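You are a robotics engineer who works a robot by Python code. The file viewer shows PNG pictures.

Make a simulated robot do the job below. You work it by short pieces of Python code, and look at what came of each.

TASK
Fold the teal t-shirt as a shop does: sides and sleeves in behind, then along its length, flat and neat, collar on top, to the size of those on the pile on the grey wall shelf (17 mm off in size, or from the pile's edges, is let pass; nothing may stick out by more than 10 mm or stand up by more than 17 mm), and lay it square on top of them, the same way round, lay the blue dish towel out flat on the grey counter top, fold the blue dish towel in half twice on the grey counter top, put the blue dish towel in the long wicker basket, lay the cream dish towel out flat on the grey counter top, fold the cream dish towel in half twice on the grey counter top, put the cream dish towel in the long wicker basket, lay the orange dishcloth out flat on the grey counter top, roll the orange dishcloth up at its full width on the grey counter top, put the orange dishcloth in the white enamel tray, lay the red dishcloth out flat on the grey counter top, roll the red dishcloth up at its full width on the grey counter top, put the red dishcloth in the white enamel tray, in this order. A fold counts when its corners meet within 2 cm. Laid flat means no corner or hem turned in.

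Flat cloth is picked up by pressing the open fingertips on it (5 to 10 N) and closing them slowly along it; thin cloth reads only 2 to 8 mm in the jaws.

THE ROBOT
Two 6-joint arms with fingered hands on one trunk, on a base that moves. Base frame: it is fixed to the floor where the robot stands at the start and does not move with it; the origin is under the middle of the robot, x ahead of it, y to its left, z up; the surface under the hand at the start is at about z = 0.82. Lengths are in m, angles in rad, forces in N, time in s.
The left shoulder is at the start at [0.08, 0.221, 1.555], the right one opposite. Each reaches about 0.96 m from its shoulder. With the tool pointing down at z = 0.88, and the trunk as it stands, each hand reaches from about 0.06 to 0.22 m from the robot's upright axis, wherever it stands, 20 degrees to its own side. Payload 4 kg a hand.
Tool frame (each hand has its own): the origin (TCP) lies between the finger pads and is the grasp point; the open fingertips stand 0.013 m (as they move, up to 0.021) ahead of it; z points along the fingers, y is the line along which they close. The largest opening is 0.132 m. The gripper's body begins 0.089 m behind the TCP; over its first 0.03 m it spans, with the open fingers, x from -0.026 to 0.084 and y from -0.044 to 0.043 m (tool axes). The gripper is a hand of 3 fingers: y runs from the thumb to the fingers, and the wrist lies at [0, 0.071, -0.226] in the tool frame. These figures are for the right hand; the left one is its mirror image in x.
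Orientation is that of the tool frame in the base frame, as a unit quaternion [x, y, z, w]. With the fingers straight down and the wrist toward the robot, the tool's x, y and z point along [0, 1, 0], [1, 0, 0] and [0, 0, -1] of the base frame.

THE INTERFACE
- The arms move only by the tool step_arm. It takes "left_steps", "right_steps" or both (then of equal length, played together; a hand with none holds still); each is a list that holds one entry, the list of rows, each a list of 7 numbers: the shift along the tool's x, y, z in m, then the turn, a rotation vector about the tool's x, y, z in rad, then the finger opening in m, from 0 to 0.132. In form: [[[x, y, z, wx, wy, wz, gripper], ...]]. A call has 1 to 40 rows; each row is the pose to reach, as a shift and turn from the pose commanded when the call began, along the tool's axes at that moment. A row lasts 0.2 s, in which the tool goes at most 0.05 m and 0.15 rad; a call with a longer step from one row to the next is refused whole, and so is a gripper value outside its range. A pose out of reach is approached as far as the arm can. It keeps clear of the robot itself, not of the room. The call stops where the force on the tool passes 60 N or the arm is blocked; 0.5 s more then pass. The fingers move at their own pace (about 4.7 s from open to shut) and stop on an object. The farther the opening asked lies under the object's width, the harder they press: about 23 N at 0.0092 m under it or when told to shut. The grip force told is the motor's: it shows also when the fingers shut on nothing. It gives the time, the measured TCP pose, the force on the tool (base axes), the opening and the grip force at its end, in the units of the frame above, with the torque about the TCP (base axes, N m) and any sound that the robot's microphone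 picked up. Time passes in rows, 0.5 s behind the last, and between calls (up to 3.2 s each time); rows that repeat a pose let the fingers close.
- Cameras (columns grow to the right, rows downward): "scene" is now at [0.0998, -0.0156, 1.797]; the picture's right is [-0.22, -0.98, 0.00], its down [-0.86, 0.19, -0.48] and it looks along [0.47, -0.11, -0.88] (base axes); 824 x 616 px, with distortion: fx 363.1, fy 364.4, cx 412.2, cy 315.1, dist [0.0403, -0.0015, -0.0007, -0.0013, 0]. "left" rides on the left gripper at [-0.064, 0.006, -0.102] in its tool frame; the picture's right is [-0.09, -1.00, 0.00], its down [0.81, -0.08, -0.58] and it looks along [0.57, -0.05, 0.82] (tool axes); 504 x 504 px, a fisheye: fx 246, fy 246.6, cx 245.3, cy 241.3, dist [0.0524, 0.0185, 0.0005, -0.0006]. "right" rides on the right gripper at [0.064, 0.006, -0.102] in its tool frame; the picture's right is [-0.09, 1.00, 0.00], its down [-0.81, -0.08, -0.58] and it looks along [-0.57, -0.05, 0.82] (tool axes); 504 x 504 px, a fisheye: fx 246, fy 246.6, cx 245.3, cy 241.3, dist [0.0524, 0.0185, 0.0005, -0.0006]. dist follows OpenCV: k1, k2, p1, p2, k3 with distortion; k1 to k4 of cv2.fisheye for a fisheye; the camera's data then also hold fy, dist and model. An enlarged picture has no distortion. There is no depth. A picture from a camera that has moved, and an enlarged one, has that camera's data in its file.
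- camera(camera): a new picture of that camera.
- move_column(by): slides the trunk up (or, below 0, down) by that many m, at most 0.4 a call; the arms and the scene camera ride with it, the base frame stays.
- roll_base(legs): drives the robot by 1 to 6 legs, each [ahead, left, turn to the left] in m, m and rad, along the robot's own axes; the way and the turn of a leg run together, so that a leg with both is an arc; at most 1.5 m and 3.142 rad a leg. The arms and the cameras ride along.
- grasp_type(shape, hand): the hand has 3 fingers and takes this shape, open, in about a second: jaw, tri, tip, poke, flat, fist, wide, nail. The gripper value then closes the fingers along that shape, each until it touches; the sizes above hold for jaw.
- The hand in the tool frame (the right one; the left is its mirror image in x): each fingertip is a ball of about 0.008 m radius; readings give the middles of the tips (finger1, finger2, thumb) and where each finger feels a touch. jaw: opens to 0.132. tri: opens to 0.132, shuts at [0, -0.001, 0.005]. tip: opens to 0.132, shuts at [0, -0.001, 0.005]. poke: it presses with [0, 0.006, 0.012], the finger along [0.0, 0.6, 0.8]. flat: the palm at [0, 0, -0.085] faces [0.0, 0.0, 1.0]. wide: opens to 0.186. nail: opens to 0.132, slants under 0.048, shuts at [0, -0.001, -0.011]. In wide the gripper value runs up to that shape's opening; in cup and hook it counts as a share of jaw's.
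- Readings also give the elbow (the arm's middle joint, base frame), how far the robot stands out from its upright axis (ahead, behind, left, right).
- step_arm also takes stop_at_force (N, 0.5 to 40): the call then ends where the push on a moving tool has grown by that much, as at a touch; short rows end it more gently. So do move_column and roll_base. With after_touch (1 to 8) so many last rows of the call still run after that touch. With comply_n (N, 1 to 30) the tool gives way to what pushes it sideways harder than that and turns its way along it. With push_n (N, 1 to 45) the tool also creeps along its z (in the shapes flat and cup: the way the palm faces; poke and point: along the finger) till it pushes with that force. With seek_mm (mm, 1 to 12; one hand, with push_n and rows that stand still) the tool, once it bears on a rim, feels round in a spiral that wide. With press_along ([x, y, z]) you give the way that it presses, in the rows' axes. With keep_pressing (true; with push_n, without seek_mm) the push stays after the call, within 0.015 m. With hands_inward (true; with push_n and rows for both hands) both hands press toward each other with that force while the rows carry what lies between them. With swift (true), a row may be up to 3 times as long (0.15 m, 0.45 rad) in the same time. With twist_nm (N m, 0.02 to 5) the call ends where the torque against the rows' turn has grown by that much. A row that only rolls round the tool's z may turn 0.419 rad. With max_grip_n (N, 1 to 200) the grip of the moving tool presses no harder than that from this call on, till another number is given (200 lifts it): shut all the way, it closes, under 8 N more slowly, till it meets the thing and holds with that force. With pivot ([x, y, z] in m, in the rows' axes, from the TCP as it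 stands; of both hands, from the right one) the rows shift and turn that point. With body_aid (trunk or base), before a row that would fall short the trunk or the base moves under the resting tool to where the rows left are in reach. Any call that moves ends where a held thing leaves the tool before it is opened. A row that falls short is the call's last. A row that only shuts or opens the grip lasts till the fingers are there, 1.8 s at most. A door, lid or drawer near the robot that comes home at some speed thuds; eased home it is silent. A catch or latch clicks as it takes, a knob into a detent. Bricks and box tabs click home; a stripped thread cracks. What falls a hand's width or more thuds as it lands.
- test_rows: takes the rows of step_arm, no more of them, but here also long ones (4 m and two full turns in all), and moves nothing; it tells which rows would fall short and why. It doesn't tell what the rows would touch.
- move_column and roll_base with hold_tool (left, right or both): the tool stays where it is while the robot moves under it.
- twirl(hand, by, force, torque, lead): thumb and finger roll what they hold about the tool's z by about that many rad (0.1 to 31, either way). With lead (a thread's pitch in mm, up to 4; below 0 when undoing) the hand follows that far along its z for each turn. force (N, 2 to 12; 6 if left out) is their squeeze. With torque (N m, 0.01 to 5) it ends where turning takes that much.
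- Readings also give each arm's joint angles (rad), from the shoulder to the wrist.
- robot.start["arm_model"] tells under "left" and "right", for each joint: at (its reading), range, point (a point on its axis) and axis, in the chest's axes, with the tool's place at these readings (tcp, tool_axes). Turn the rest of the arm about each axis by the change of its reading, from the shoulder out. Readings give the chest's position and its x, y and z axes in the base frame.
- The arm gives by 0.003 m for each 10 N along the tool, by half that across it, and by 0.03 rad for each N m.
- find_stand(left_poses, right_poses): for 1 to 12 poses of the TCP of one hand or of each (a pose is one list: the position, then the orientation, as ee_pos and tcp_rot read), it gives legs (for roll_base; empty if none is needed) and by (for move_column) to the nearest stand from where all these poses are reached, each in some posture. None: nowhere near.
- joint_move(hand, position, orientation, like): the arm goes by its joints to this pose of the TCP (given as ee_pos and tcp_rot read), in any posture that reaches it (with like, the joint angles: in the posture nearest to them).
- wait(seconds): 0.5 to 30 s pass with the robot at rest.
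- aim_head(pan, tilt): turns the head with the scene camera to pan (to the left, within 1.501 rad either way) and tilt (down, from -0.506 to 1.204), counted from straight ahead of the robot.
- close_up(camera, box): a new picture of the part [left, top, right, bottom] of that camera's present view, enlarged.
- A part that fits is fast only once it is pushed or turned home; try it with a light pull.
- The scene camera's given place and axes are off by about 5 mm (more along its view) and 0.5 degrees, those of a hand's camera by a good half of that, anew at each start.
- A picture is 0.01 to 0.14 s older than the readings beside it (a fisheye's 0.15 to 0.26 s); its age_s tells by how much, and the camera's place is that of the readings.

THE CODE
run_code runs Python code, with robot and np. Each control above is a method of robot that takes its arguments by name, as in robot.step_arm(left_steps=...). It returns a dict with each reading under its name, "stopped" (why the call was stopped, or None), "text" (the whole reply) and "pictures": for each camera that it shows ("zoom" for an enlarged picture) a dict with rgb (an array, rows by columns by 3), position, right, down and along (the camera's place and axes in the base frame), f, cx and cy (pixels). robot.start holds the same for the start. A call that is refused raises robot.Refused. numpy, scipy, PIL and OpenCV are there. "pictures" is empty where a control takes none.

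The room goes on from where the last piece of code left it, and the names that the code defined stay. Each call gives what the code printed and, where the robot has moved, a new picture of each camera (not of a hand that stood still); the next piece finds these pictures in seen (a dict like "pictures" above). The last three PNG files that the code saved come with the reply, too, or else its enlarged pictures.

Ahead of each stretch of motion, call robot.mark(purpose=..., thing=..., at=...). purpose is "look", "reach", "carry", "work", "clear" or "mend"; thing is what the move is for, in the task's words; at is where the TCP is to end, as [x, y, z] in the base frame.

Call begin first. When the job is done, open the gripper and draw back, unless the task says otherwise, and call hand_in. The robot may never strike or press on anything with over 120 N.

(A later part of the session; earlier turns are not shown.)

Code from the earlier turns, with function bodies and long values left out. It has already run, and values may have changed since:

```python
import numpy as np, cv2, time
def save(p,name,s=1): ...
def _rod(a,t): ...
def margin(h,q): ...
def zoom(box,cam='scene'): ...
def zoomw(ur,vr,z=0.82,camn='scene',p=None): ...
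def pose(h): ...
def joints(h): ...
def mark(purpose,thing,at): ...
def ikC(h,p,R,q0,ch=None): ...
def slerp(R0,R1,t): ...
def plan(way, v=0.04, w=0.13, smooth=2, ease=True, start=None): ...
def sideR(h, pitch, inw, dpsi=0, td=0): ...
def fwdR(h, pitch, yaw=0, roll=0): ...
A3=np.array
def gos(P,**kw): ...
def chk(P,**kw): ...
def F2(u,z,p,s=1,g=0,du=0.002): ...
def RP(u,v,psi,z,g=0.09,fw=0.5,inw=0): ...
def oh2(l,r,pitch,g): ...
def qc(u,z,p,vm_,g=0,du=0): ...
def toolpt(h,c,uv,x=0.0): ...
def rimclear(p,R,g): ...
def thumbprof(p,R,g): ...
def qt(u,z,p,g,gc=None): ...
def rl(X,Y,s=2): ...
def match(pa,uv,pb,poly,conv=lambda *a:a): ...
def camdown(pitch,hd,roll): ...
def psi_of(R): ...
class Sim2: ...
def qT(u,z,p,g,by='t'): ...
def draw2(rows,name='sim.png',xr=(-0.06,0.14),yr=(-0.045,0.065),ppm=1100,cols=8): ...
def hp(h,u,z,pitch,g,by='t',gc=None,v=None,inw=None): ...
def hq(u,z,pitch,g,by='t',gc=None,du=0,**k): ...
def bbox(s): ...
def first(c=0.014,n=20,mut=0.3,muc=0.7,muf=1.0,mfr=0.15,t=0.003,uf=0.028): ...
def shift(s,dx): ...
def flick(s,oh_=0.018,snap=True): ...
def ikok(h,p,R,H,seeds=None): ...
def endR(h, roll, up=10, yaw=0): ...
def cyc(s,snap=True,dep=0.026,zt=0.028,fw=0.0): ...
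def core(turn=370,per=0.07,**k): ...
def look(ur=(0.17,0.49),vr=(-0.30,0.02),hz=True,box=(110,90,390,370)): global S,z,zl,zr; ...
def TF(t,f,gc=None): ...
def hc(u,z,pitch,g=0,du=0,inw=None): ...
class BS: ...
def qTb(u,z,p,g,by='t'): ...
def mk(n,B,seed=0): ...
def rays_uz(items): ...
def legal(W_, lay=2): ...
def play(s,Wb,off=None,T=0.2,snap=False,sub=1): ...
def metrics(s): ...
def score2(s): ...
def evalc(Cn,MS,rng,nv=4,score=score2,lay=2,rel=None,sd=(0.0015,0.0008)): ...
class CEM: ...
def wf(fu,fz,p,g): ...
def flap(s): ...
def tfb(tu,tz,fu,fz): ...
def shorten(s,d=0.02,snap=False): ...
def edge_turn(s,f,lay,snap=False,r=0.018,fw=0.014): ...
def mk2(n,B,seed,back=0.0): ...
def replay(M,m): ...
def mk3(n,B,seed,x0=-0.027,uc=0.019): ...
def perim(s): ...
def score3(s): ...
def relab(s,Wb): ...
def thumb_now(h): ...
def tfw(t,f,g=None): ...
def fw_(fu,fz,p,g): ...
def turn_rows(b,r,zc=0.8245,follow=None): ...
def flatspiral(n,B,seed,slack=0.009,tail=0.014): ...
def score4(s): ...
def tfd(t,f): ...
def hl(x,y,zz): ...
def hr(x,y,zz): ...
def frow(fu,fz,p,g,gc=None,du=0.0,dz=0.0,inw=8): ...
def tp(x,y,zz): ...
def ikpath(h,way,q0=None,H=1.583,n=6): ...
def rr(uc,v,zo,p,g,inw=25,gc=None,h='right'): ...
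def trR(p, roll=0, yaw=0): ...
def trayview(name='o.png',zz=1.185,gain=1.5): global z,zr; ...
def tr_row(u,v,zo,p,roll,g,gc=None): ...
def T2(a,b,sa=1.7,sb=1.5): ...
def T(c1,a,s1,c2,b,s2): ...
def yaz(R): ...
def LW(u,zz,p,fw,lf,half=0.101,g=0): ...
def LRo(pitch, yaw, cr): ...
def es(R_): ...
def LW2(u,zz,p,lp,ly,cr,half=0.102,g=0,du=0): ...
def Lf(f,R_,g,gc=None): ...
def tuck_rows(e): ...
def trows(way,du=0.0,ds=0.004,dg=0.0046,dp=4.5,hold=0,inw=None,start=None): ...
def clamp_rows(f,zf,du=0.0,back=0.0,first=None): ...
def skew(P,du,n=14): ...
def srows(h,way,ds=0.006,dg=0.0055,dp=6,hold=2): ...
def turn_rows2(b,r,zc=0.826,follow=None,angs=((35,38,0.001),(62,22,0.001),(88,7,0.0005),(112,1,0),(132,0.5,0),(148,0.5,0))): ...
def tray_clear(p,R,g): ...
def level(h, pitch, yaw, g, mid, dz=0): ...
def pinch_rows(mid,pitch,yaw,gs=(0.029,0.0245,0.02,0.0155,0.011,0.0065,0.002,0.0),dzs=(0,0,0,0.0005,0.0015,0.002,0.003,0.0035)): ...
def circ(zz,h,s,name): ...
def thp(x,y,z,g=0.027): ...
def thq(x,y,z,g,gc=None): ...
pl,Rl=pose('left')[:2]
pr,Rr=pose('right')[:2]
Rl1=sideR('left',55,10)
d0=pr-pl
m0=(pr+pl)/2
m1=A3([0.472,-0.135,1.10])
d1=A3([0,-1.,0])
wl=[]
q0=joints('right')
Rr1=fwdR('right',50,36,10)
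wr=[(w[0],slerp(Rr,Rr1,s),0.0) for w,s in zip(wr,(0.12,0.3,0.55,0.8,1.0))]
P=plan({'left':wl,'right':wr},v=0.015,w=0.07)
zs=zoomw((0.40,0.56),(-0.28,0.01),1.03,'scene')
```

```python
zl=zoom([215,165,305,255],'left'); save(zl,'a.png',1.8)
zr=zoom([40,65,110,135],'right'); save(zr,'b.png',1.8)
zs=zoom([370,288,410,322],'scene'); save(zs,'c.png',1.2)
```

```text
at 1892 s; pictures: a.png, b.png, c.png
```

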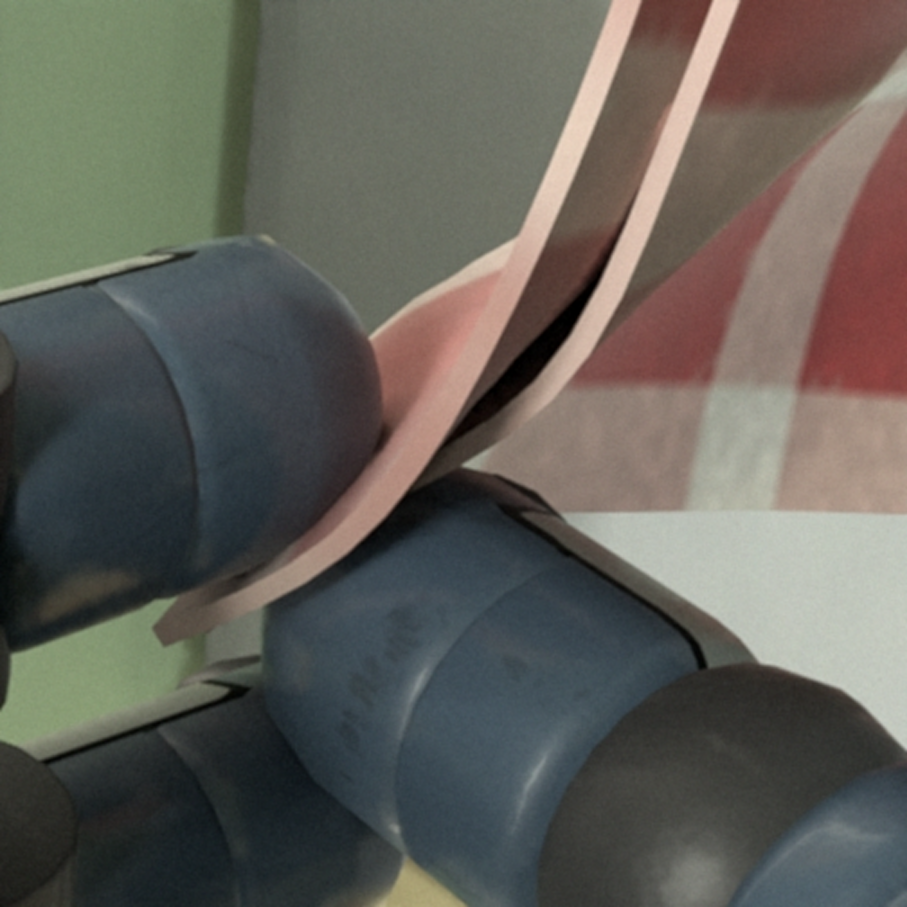

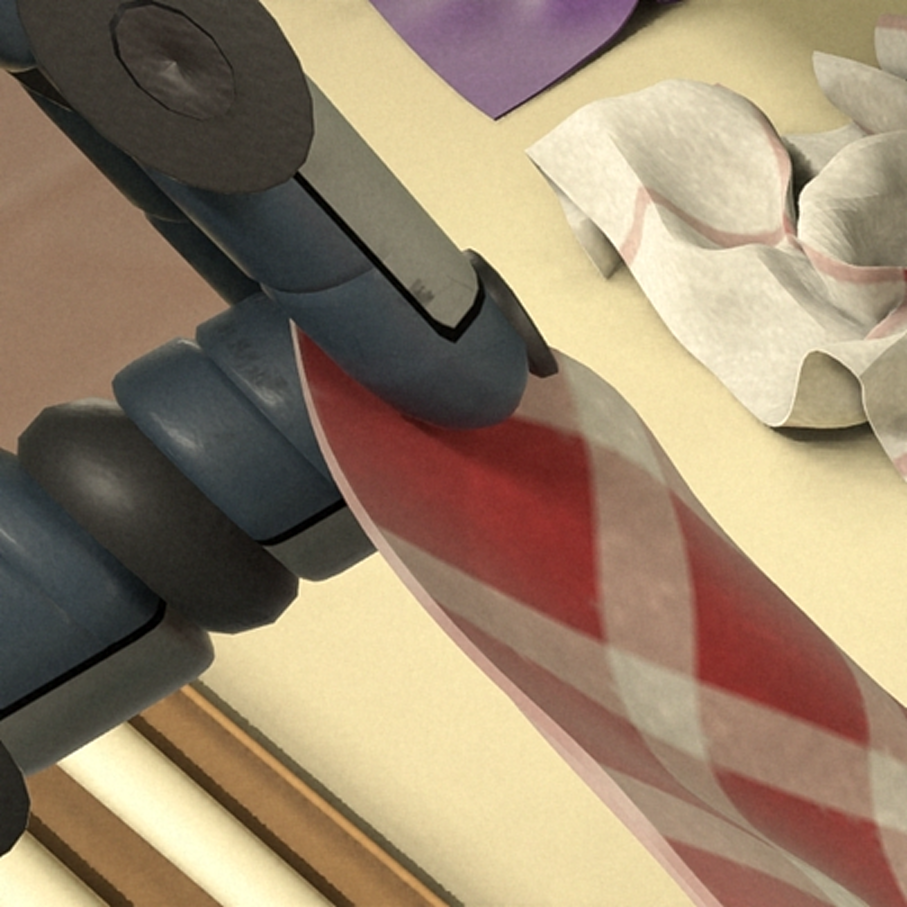

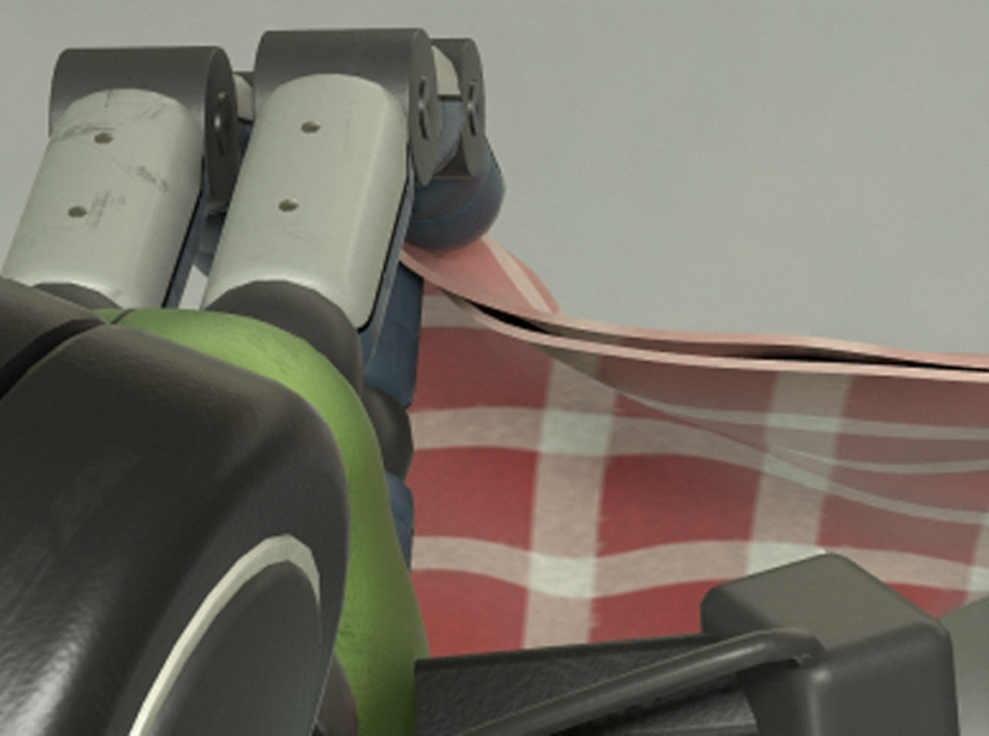

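```python
pl,Rl=pose('left')[:2]
Rl2=sideR('left',38,22)
P=plan({'left':[(pl+A3([0,0.003,0]),Rl2,0.0)]},v=0.01,w=0.06)
print(chk(P))
mark('mend','red dishcloth',pl)
gos(P,max_grip_n=2)
zl=zoom([215,165,305,255],'left'); save(zl,'a.png',1.8)
```

```text
chk left n 8 err 0.0001 [] jmargin 0.06 dq 0.06 clear 0.059 fknuckle/shelf@7 q [-0.19 -0.03  2.01  0.32 -1.95  0.16]
 arms apart 0.102 cam/tknuckle@0

 chk left n 8 err 0.0001 [] jmargin 0.06 dq 0.06 clear 0.059 fknuckle/shelf@7 q [-0.19 -0.03  2.01  0.32 -1.95  0.16]
 arms apart 0.102 cam/tknuckle@0
left [ 0.4718 -0.0387  1.0998] psi -0 z [ 0.57 -0.38 -0.73] F [-0.2 -0.9 -0.4] w 0.0 g 1.8 q [-0.19 -0.04  2.02  0.32 -1.94  0.16]
right [ 0.4719 -0.2295  1.0997] psi -48 z [ 0.63  0.45 -0.64] F [0.2 1.7 1.2] w 0.0026 g 3.6 q [ 0.15 -0.03  1.85  1.   -1.85  0.5 ]
chest [-0.0394 -0.0682  1.5824] hd -5.1 t 1894.3 stopped None
at 1894 s; pictures: scene, left, a.png
```

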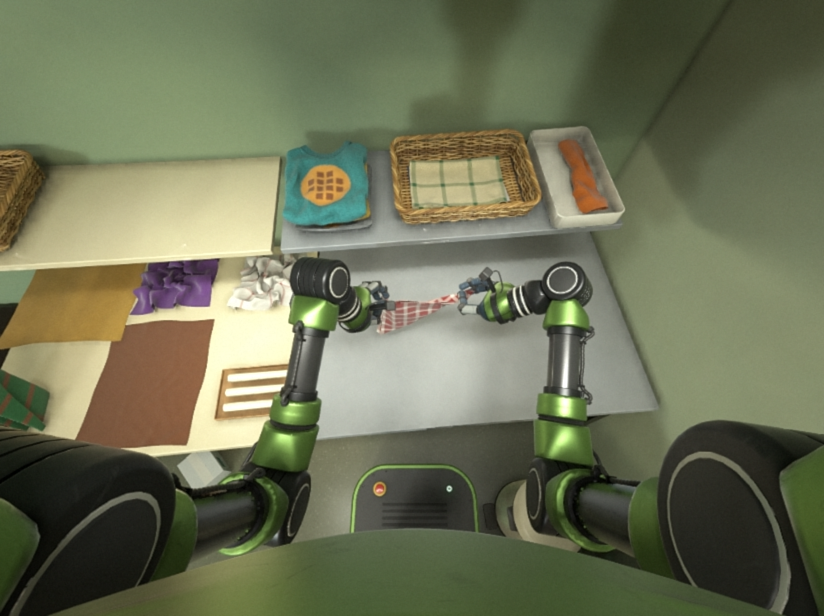

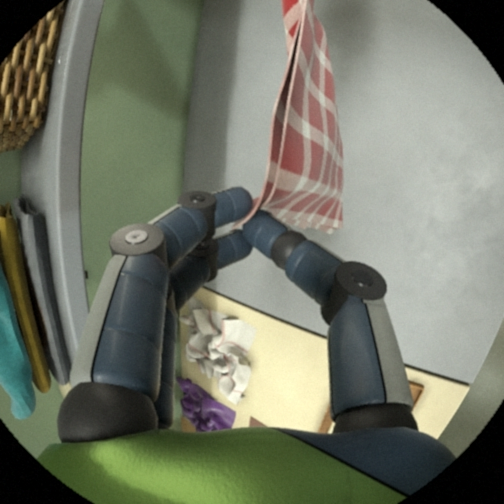

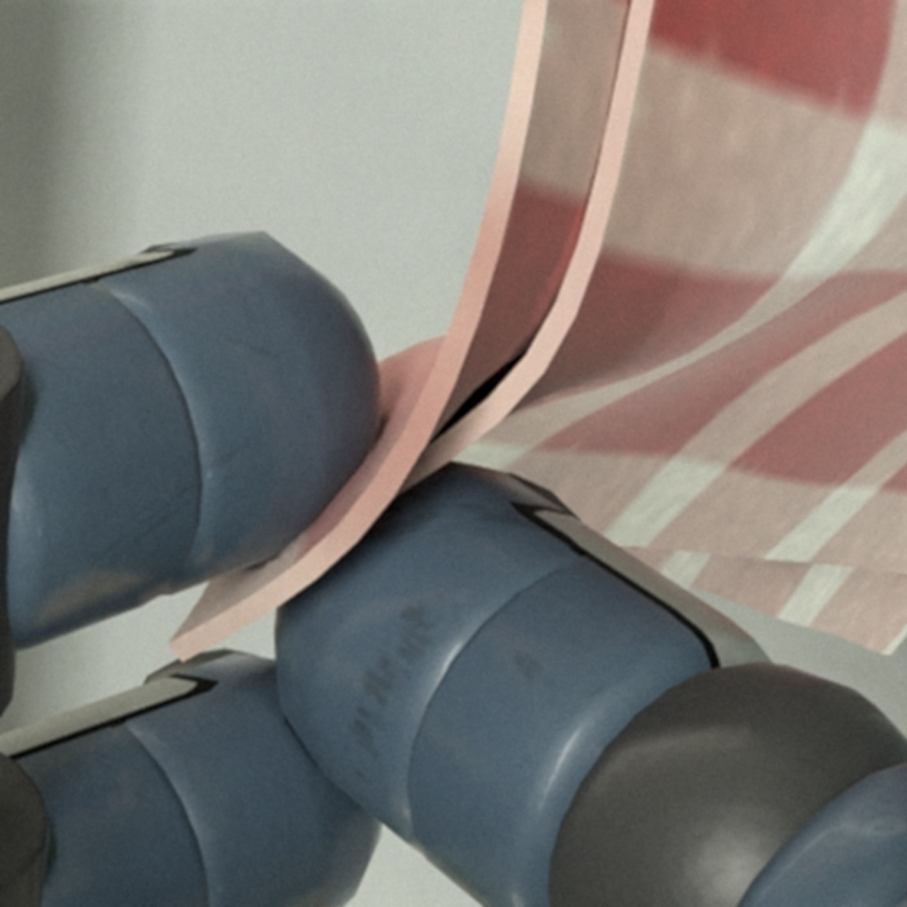

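```python
pl,Rl=pose('left')[:2]; pr,Rr=pose('right')[:2]
print(Rl.round(2))
Rl3=sideR('left',48,18)@_rod(np.array([0,0,1.]),np.radians(35))
if Rl3[1,1]>0: Rl3=sideR('left',48,18)@_rod(np.array([0,0,1.]),np.radians(-35))
print(Rl3.round(2))
Rr3=fwdR('right',50,15,10)
P=plan({'left':[(pl,Rl3,0.0)],'right':[(pr,Rr3,0.0)]},v=0.01,w=0.07)
print(chk(P))
```

```text
[[ 0.24  0.78  0.57]
 [ 0.93 -0.   -0.38]
 [-0.29  0.62 -0.73]]
[[ 0.57  0.42  0.71]
 [ 0.78 -0.55 -0.31]
 [ 0.26  0.73 -0.64]]
 chk left n 12 err 0.0000 [] jmargin 0.07 dq 0.06 clear 0.059 fknuckle/shelf@0 q [-0.4  -0.12  2.07 -0.24 -1.74 -0.22]
 chk right n 12 err 0.0000 [] jmargin 0.16 dq 0.04 clear 0.065 fknuckle/shelf@0 q [ 0.05 -0.16  1.98  0.91 -1.5   0.76]
 arms apart 0.107 fknuckle/tknuckle@11
at 1894 s; pictures: none, as the robot has not moved
```

```python
P=plan({'left':[(pl+A3([0,0.004,0]),Rl3,0.0)],'right':[(pr,Rr3,0.0)]},v=0.01,w=0.08)
gos(P)
zl=zoom([205,155,305,255],'left'); save(zl,'a.png',1.8)
zs=zoomw((0.42,0.52),(-0.27,0.0),1.09,'scene'); save(zs,'b.png',1.3)
zr=zoom([170,180,310,320],'right'); save(zr,'c.png',1.8)
```

```text
chk left n 11 err 0.0000 [] jmargin 0.07 dq 0.06 clear 0.059 fknuckle/shelf@0 q [-0.39 -0.13  2.07 -0.23 -1.74 -0.23]
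 chk right n 11 err 0.0000 [] jmargin 0.17 dq 0.04 clear 0.065 fknuckle/shelf@0 q [ 0.05 -0.16  1.98  0.91 -1.5   0.76]
 arms apart 0.111 fknuckle/tknuckle@10
left [ 0.4716 -0.0346  1.0993] psi -52 z [ 0.71 -0.31 -0.64] F [-0.8 -0.6  0.7] w 0.0 g 2.1 q [-0.39 -0.13  2.08 -0.23 -1.74 -0.23]
right [ 0.4718 -0.2295  1.0998] psi -68 z [ 0.74  0.2  -0.64] F [ 0.3  2.1 -0.6] w 0.0026 g 3.8 q [ 0.05 -0.17  1.99  0.91 -1.5   0.75]
chest [-0.0402 -0.0681  1.5824] hd -5.1 t 1896.9 stopped None
at 1897 s; pictures: scene, right, left, a.png, b.png, c.png
```

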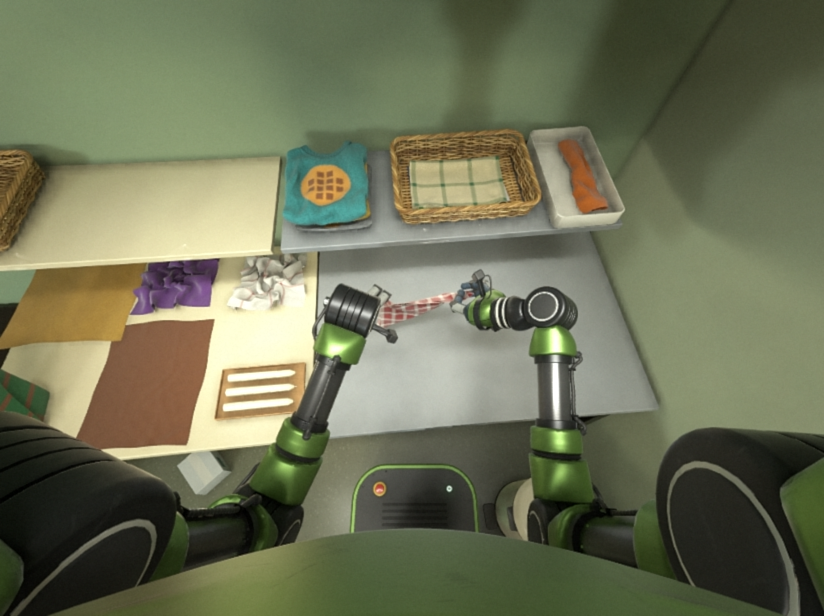

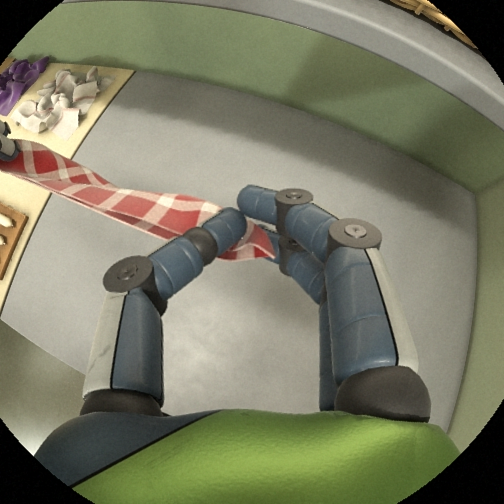

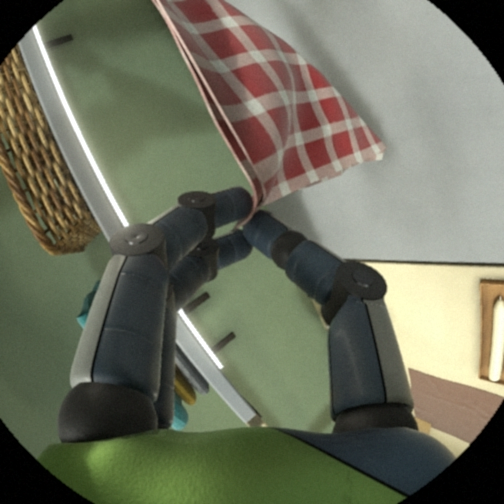

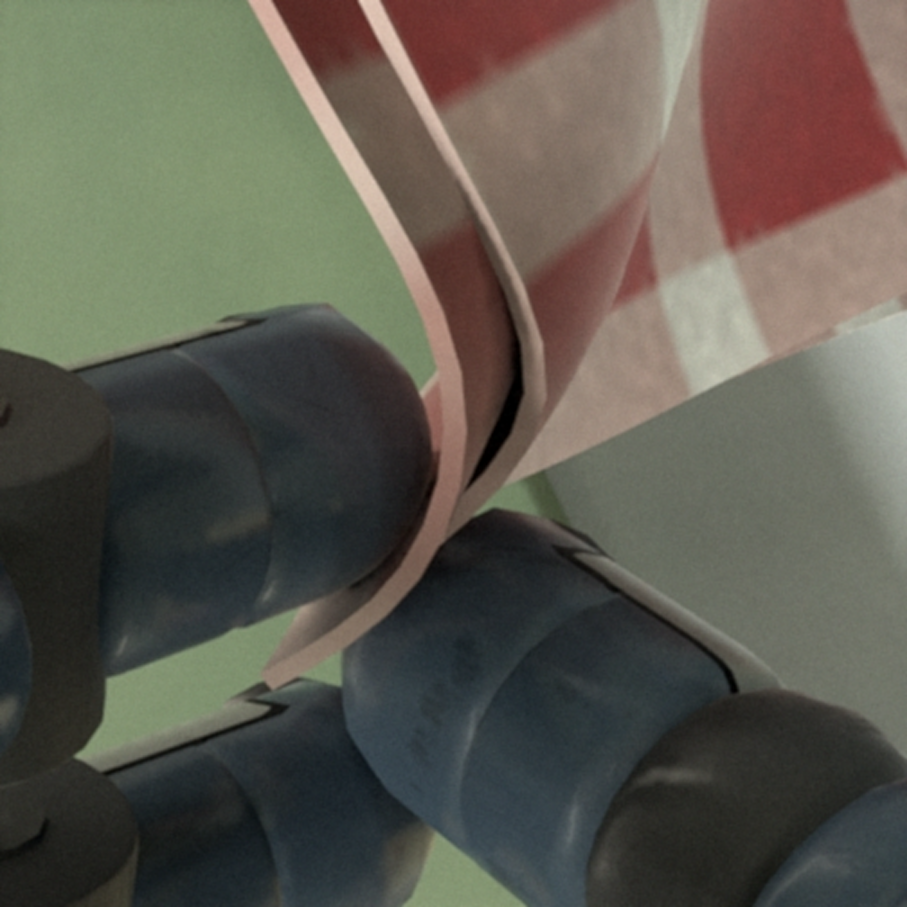

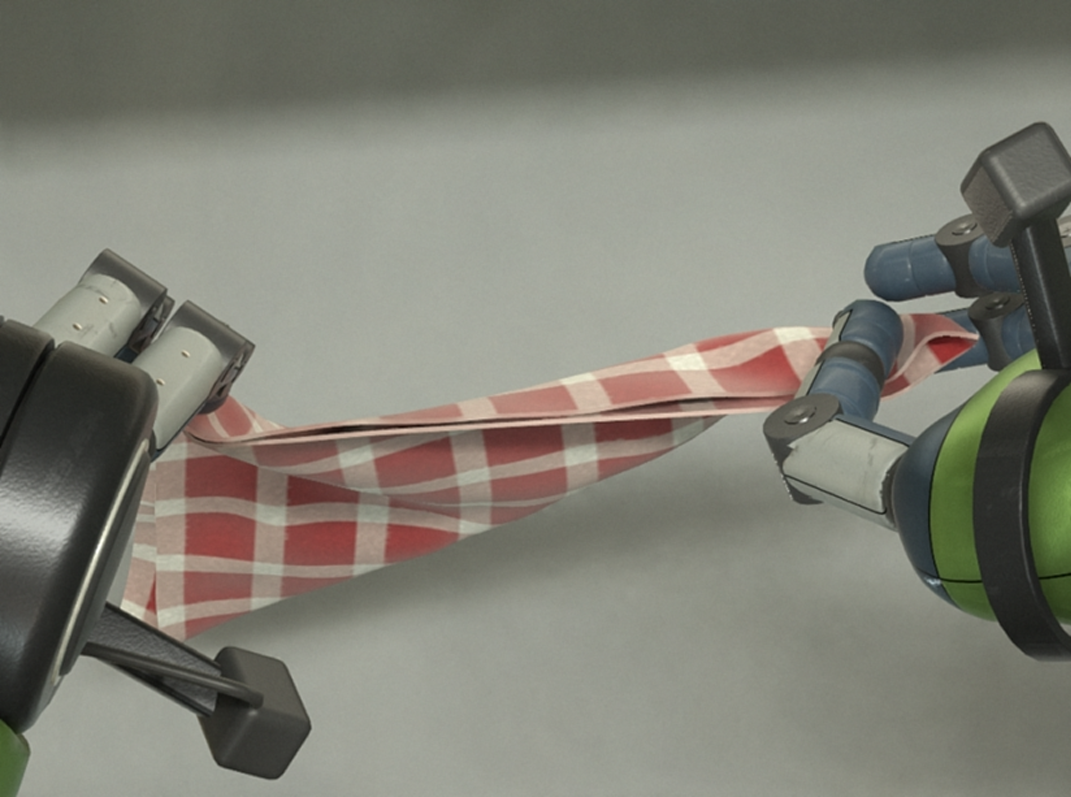

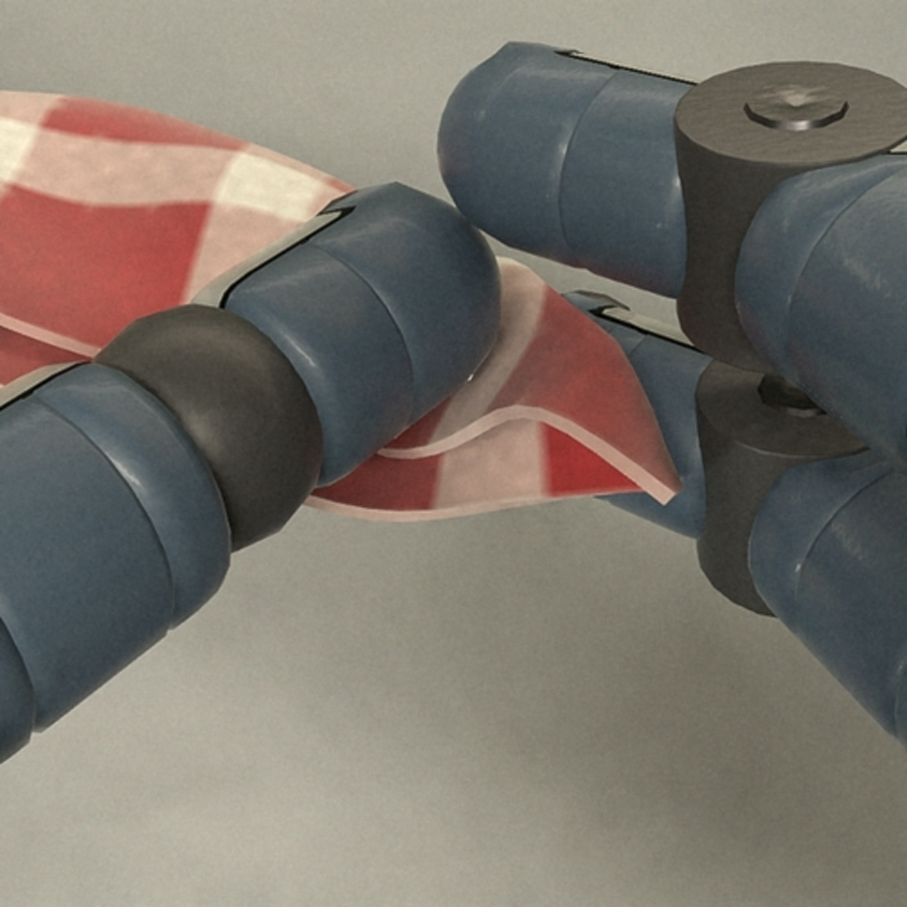

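```python
pl,Rl=pose('left')[:2]
rows=[(pl+A3([-0.001,0.00225,0.0005])*k,Rl,0.0) for k in (1,2,3,4)]
gos({'left':rows},max_grip_n=1)
zl=zoom([205,155,305,255],'left'); save(zl,'a.png',1.8)
zs=zoomw((0.42,0.52),(-0.27,0.0),1.09,'scene'); save(zs,'b.png',1.3)
zr=zoom([170,180,310,320],'right'); save(zr,'c.png',1.8)
```

```text
chk left n 4 err 0.0000 [] jmargin 0.26 dq 0.01 clear 0.079 fknuckle/shelf@0 q [-0.37 -0.15  2.09 -0.22 -1.74 -0.25]
 arms apart 0.113 fknuckle/tknuckle@0
left [ 0.4673 -0.0256  1.1018] psi -52 z [ 0.71 -0.31 -0.64] F [-0.2 -1.5  0. ] w 0.0 g 0.9 q [-0.37 -0.15  2.1  -0.23 -1.74 -0.25]
right [ 0.472  -0.2294  1.0999] psi -68 z [ 0.74  0.2  -0.64] F [ 0.2  3.2 -0.7] w 0.0026 g 4.2 q [ 0.05 -0.17  1.99  0.91 -1.5   0.75]
chest [-0.0401 -0.068   1.5824] hd -5.1 t 1898.3 stopped None
at 1898 s; pictures: scene, left, a.png, b.png, c.png
```

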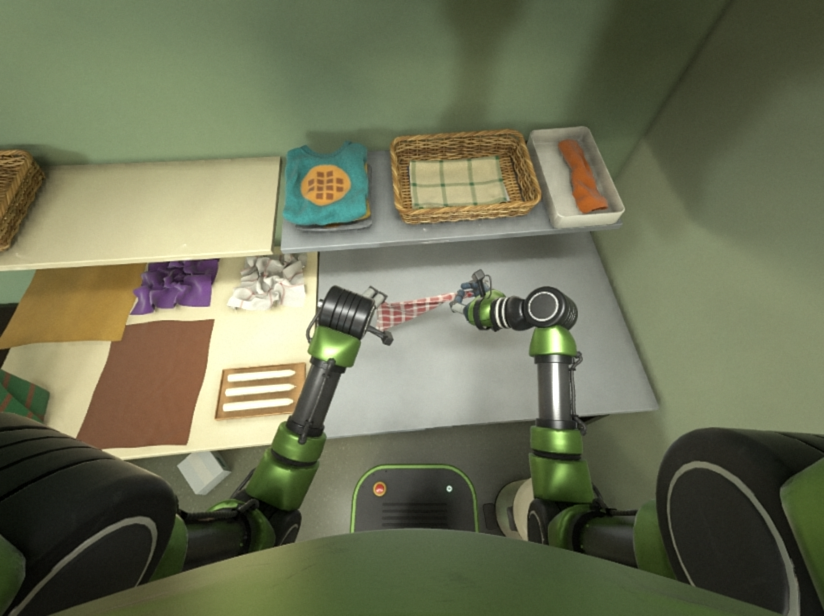

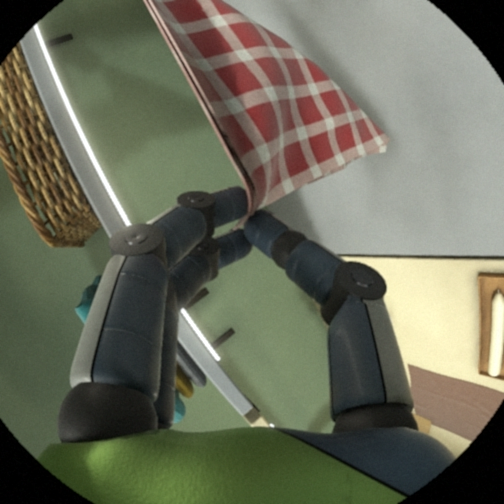

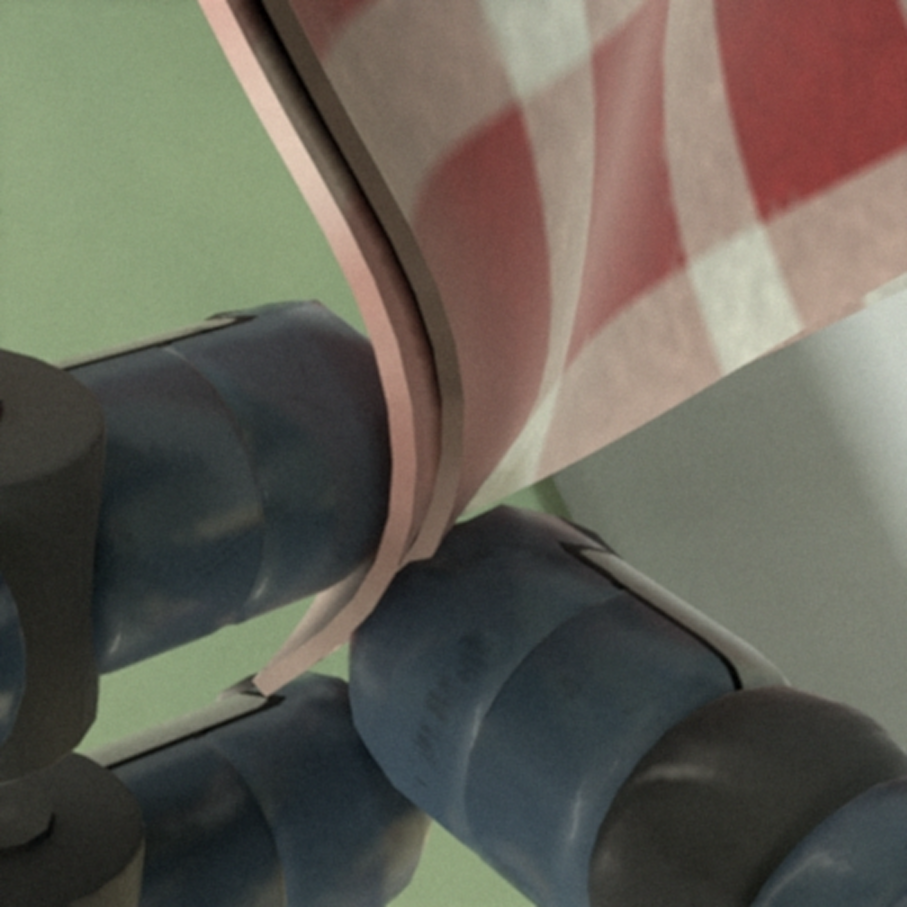

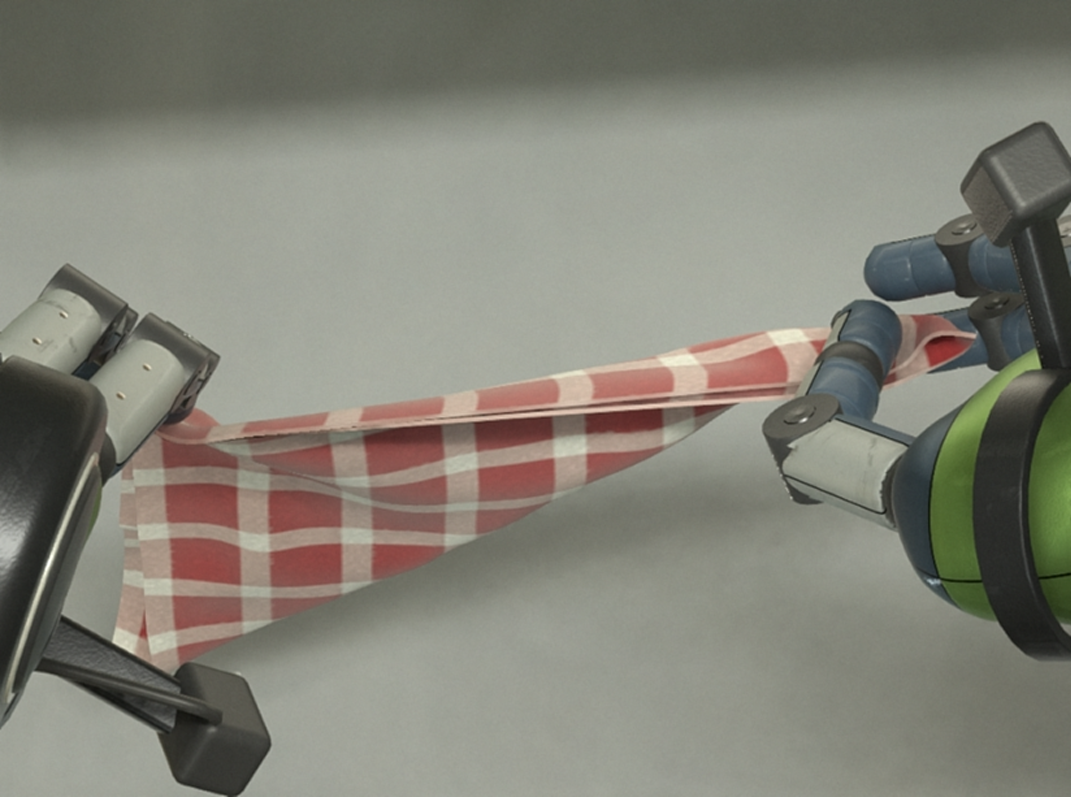

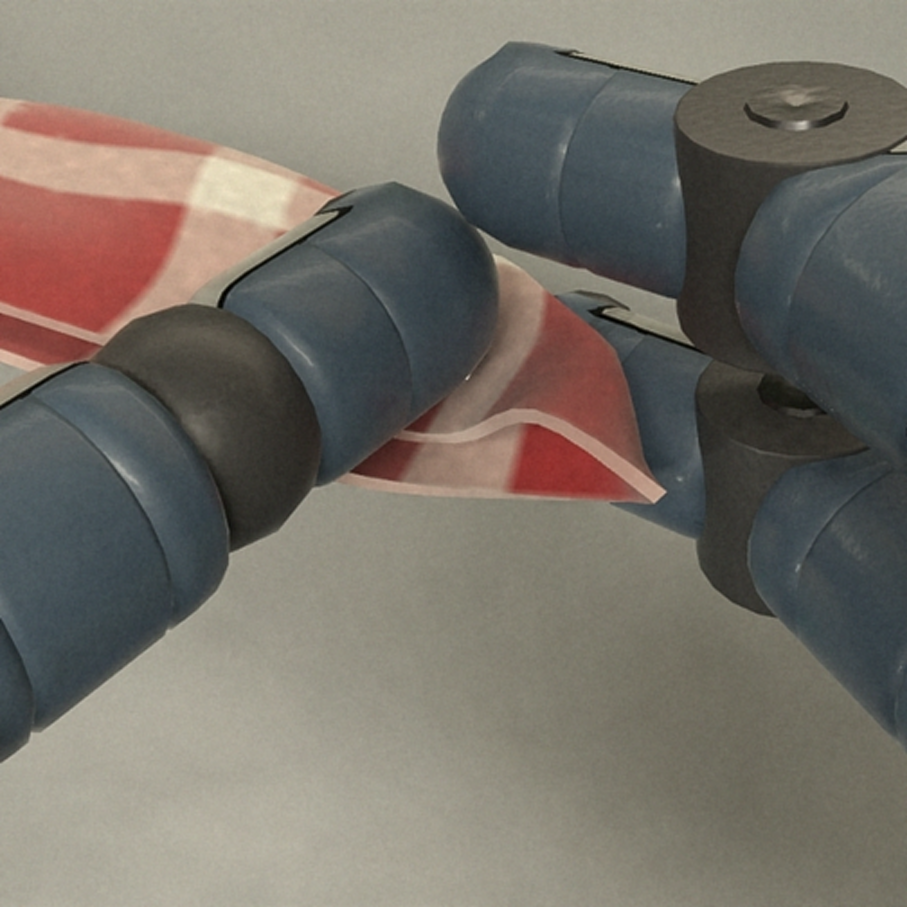

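```python
pl,Rl=pose('left')[:2]
rows=[(pl+A3([-0.0005,0.002,0.0005])*k,Rl,0.0) for k in (1,2)]
gos({'left':rows})
zl=zoom([205,155,305,255],'left'); save(zl,'a.png',1.8)
```

```text
chk left n 2 err 0.0000 [] jmargin 0.26 dq 0.01 clear 0.082 fknuckle/shelf@0 q [-0.36 -0.15  2.1  -0.22 -1.75 -0.26]
 arms apart 0.121 fknuckle/tknuckle@0
left [ 0.4668 -0.0222  1.1023] psi -52 z [ 0.71 -0.31 -0.64] F [-0.4 -2.   0.2] w 0.0 g 1.0 q [-0.36 -0.16  2.11 -0.22 -1.74 -0.26]
right [ 0.472  -0.2293  1.0999] psi -68 z [ 0.74  0.2  -0.64] F [ 0.1  3.3 -0.4] w 0.0027 g 4.4 q [ 0.05 -0.17  1.99  0.91 -1.5   0.75]
chest [-0.0401 -0.068   1.5824] hd -5.1 t 1899.1 stopped None
at 1899 s; pictures: scene, left, a.png
```

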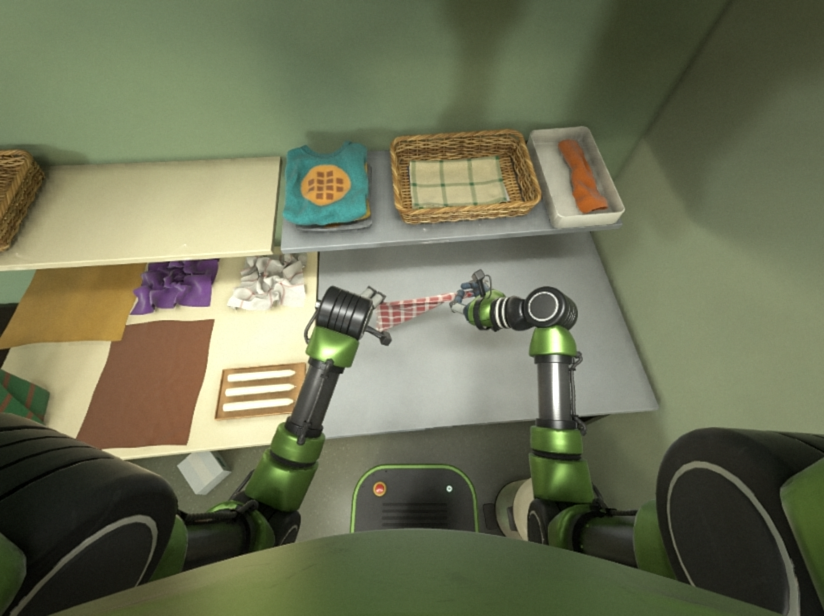

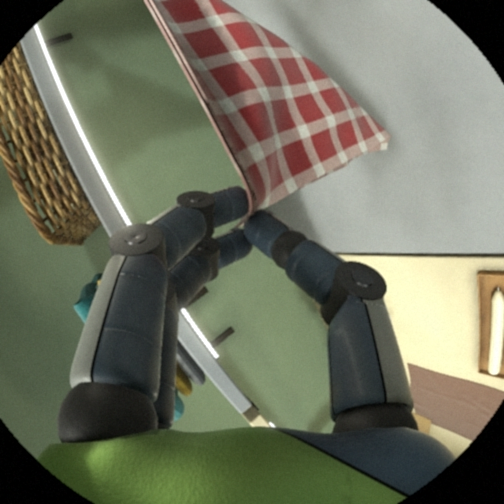

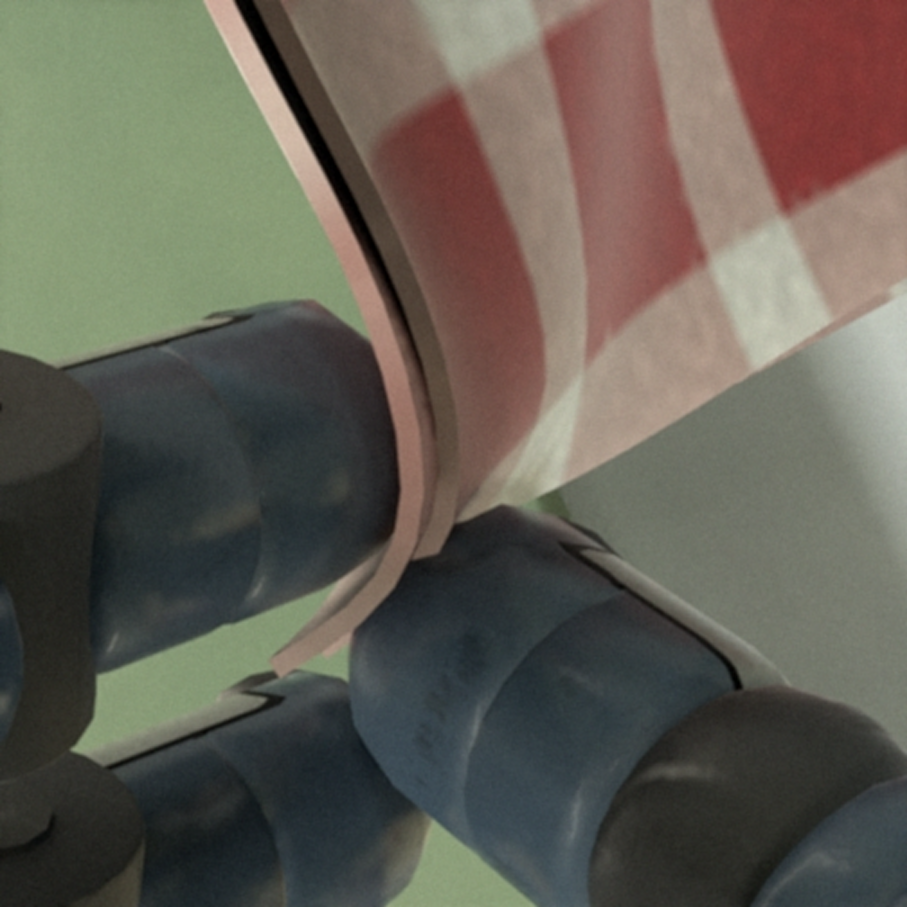

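```python
pl,Rl=pose('left')[:2]
Rl4=Rl@_rod(np.array([0,0,1.]),np.radians(-35))
if Rl4[1,1]>Rl[1,1]: Rl4=Rl@_rod(np.array([0,0,1.]),np.radians(35))
print(Rl4.round(2))
P=plan({'left':[(pl+A3([0,0.001,0]),Rl4,0.0)]},v=0.01,w=0.09)
gos(P)
zl=zoom([205,155,305,255],'left'); save(zl,'a.png',1.8)
zr=zoom([170,180,310,320],'right'); save(zr,'c.png',1.8)
```

```text
[[ 0.71  0.02  0.71]
 [ 0.33 -0.89 -0.31]
 [ 0.62  0.45 -0.64]]
 chk left n 9 err 0.0000 [] jmargin 0.26 dq 0.06 clear 0.083 fknuckle/shelf@0 q [-0.48 -0.2   2.09 -0.6  -1.56 -0.64]
 arms apart 0.102 fknuckle/tknuckle@8
left [ 0.4669 -0.0215  1.1028] psi -89 z [ 0.71 -0.31 -0.64] F [-0.4 -2.5  0.8] w 0.0 g 0.8 q [-0.48 -0.21  2.1  -0.61 -1.56 -0.63]
right [ 0.4721 -0.2292  1.0998] psi -68 z [ 0.74  0.2  -0.64] F [ 0.1  4.1 -0.6] w 0.0022 g 9.0 q [ 0.05 -0.17  1.99  0.91 -1.5   0.75]
chest [-0.0402 -0.0681  1.5824] hd -5.1 t 1901.3 stopped None
at 1901 s; pictures: scene, left, a.png, c.png
```

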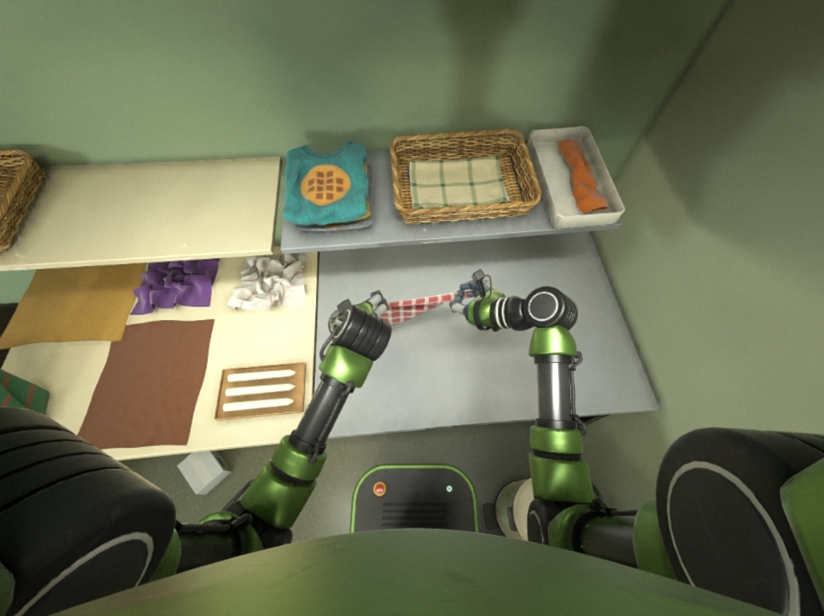

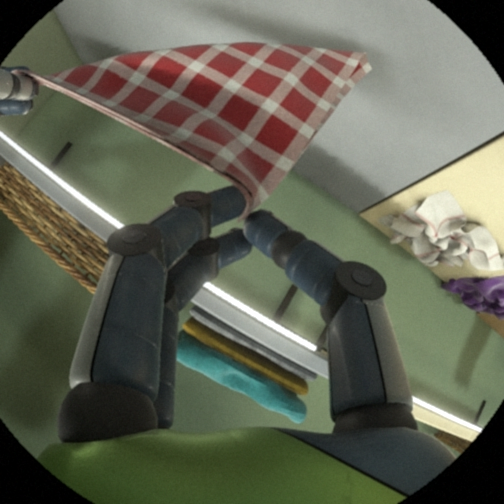

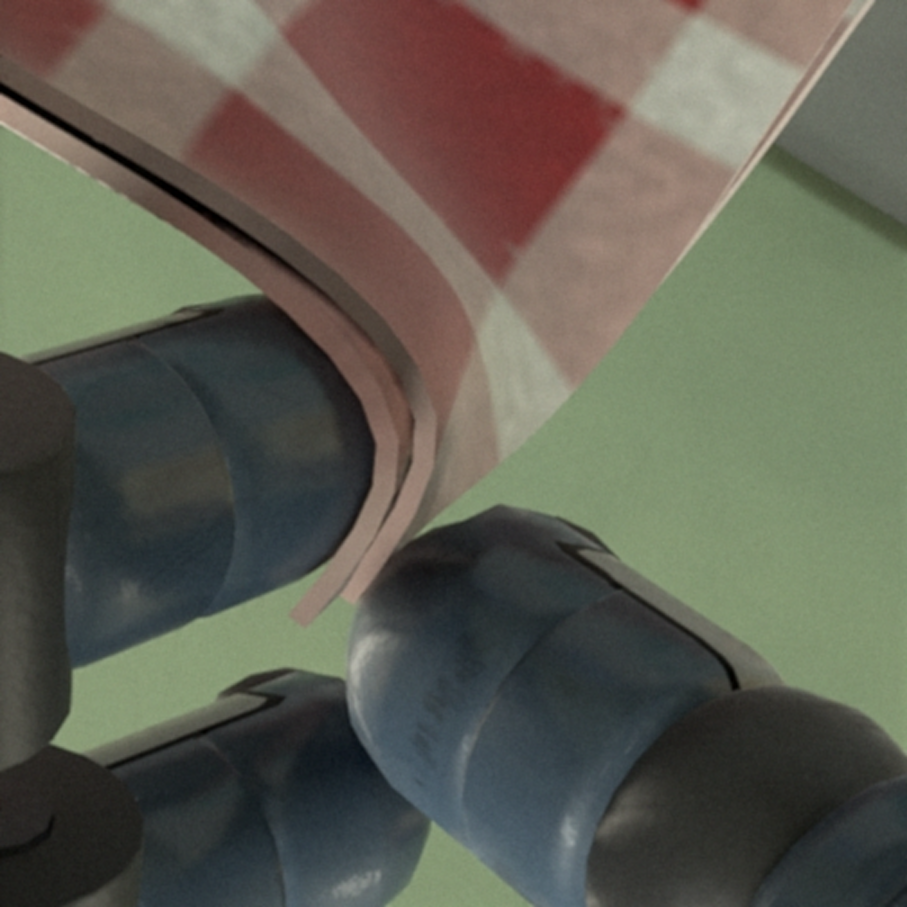

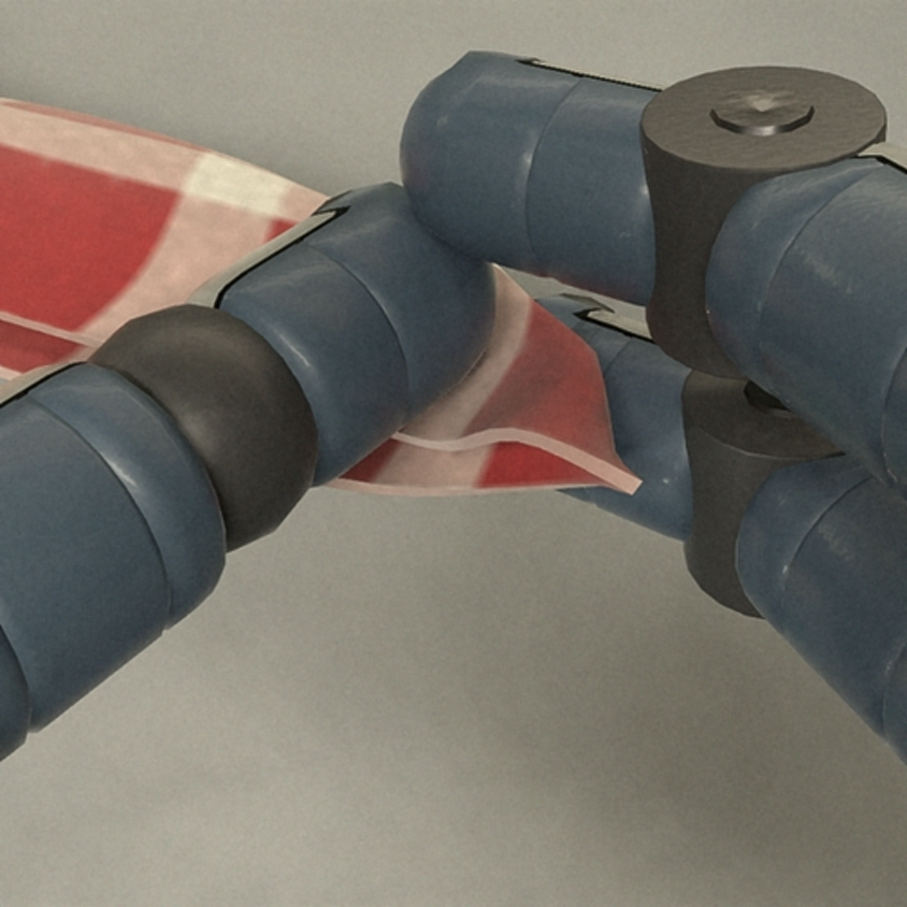

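```python
pl,Rl=pose('left')[:2]
rows=[(pl+A3([0,0.0015,0])*k,Rl,0.0) for k in (1,2)]
gos({'left':rows})
zl=zoom([220,180,280,240],'left'); save(zl,'a.png',1.6)
```

```text
chk left n 2 err 0.0000 [] jmargin 0.45 dq 0.01 clear 0.101 fknuckle/shelf@1 q [-0.47 -0.2   2.09 -0.6  -1.56 -0.64]
 arms apart 0.103 fknuckle/tknuckle@0
left [ 0.467  -0.0182  1.1027] psi -89 z [ 0.71 -0.31 -0.63] F [-0.5 -2.8  0.8] w 0.0 g 1.3 q [-0.47 -0.21  2.1  -0.61 -1.55 -0.64]
right [ 0.472  -0.2291  1.0999] psi -68 z [ 0.74  0.2  -0.64] F [-0.1  4.6 -0.4] w 0.0022 g 9.1 q [ 0.05 -0.17  1.99  0.91 -1.5   0.75]
chest [-0.0402 -0.068   1.5824] hd -5.1 t 1902.0 stopped None
at 1902 s; pictures: scene, left, a.png
```

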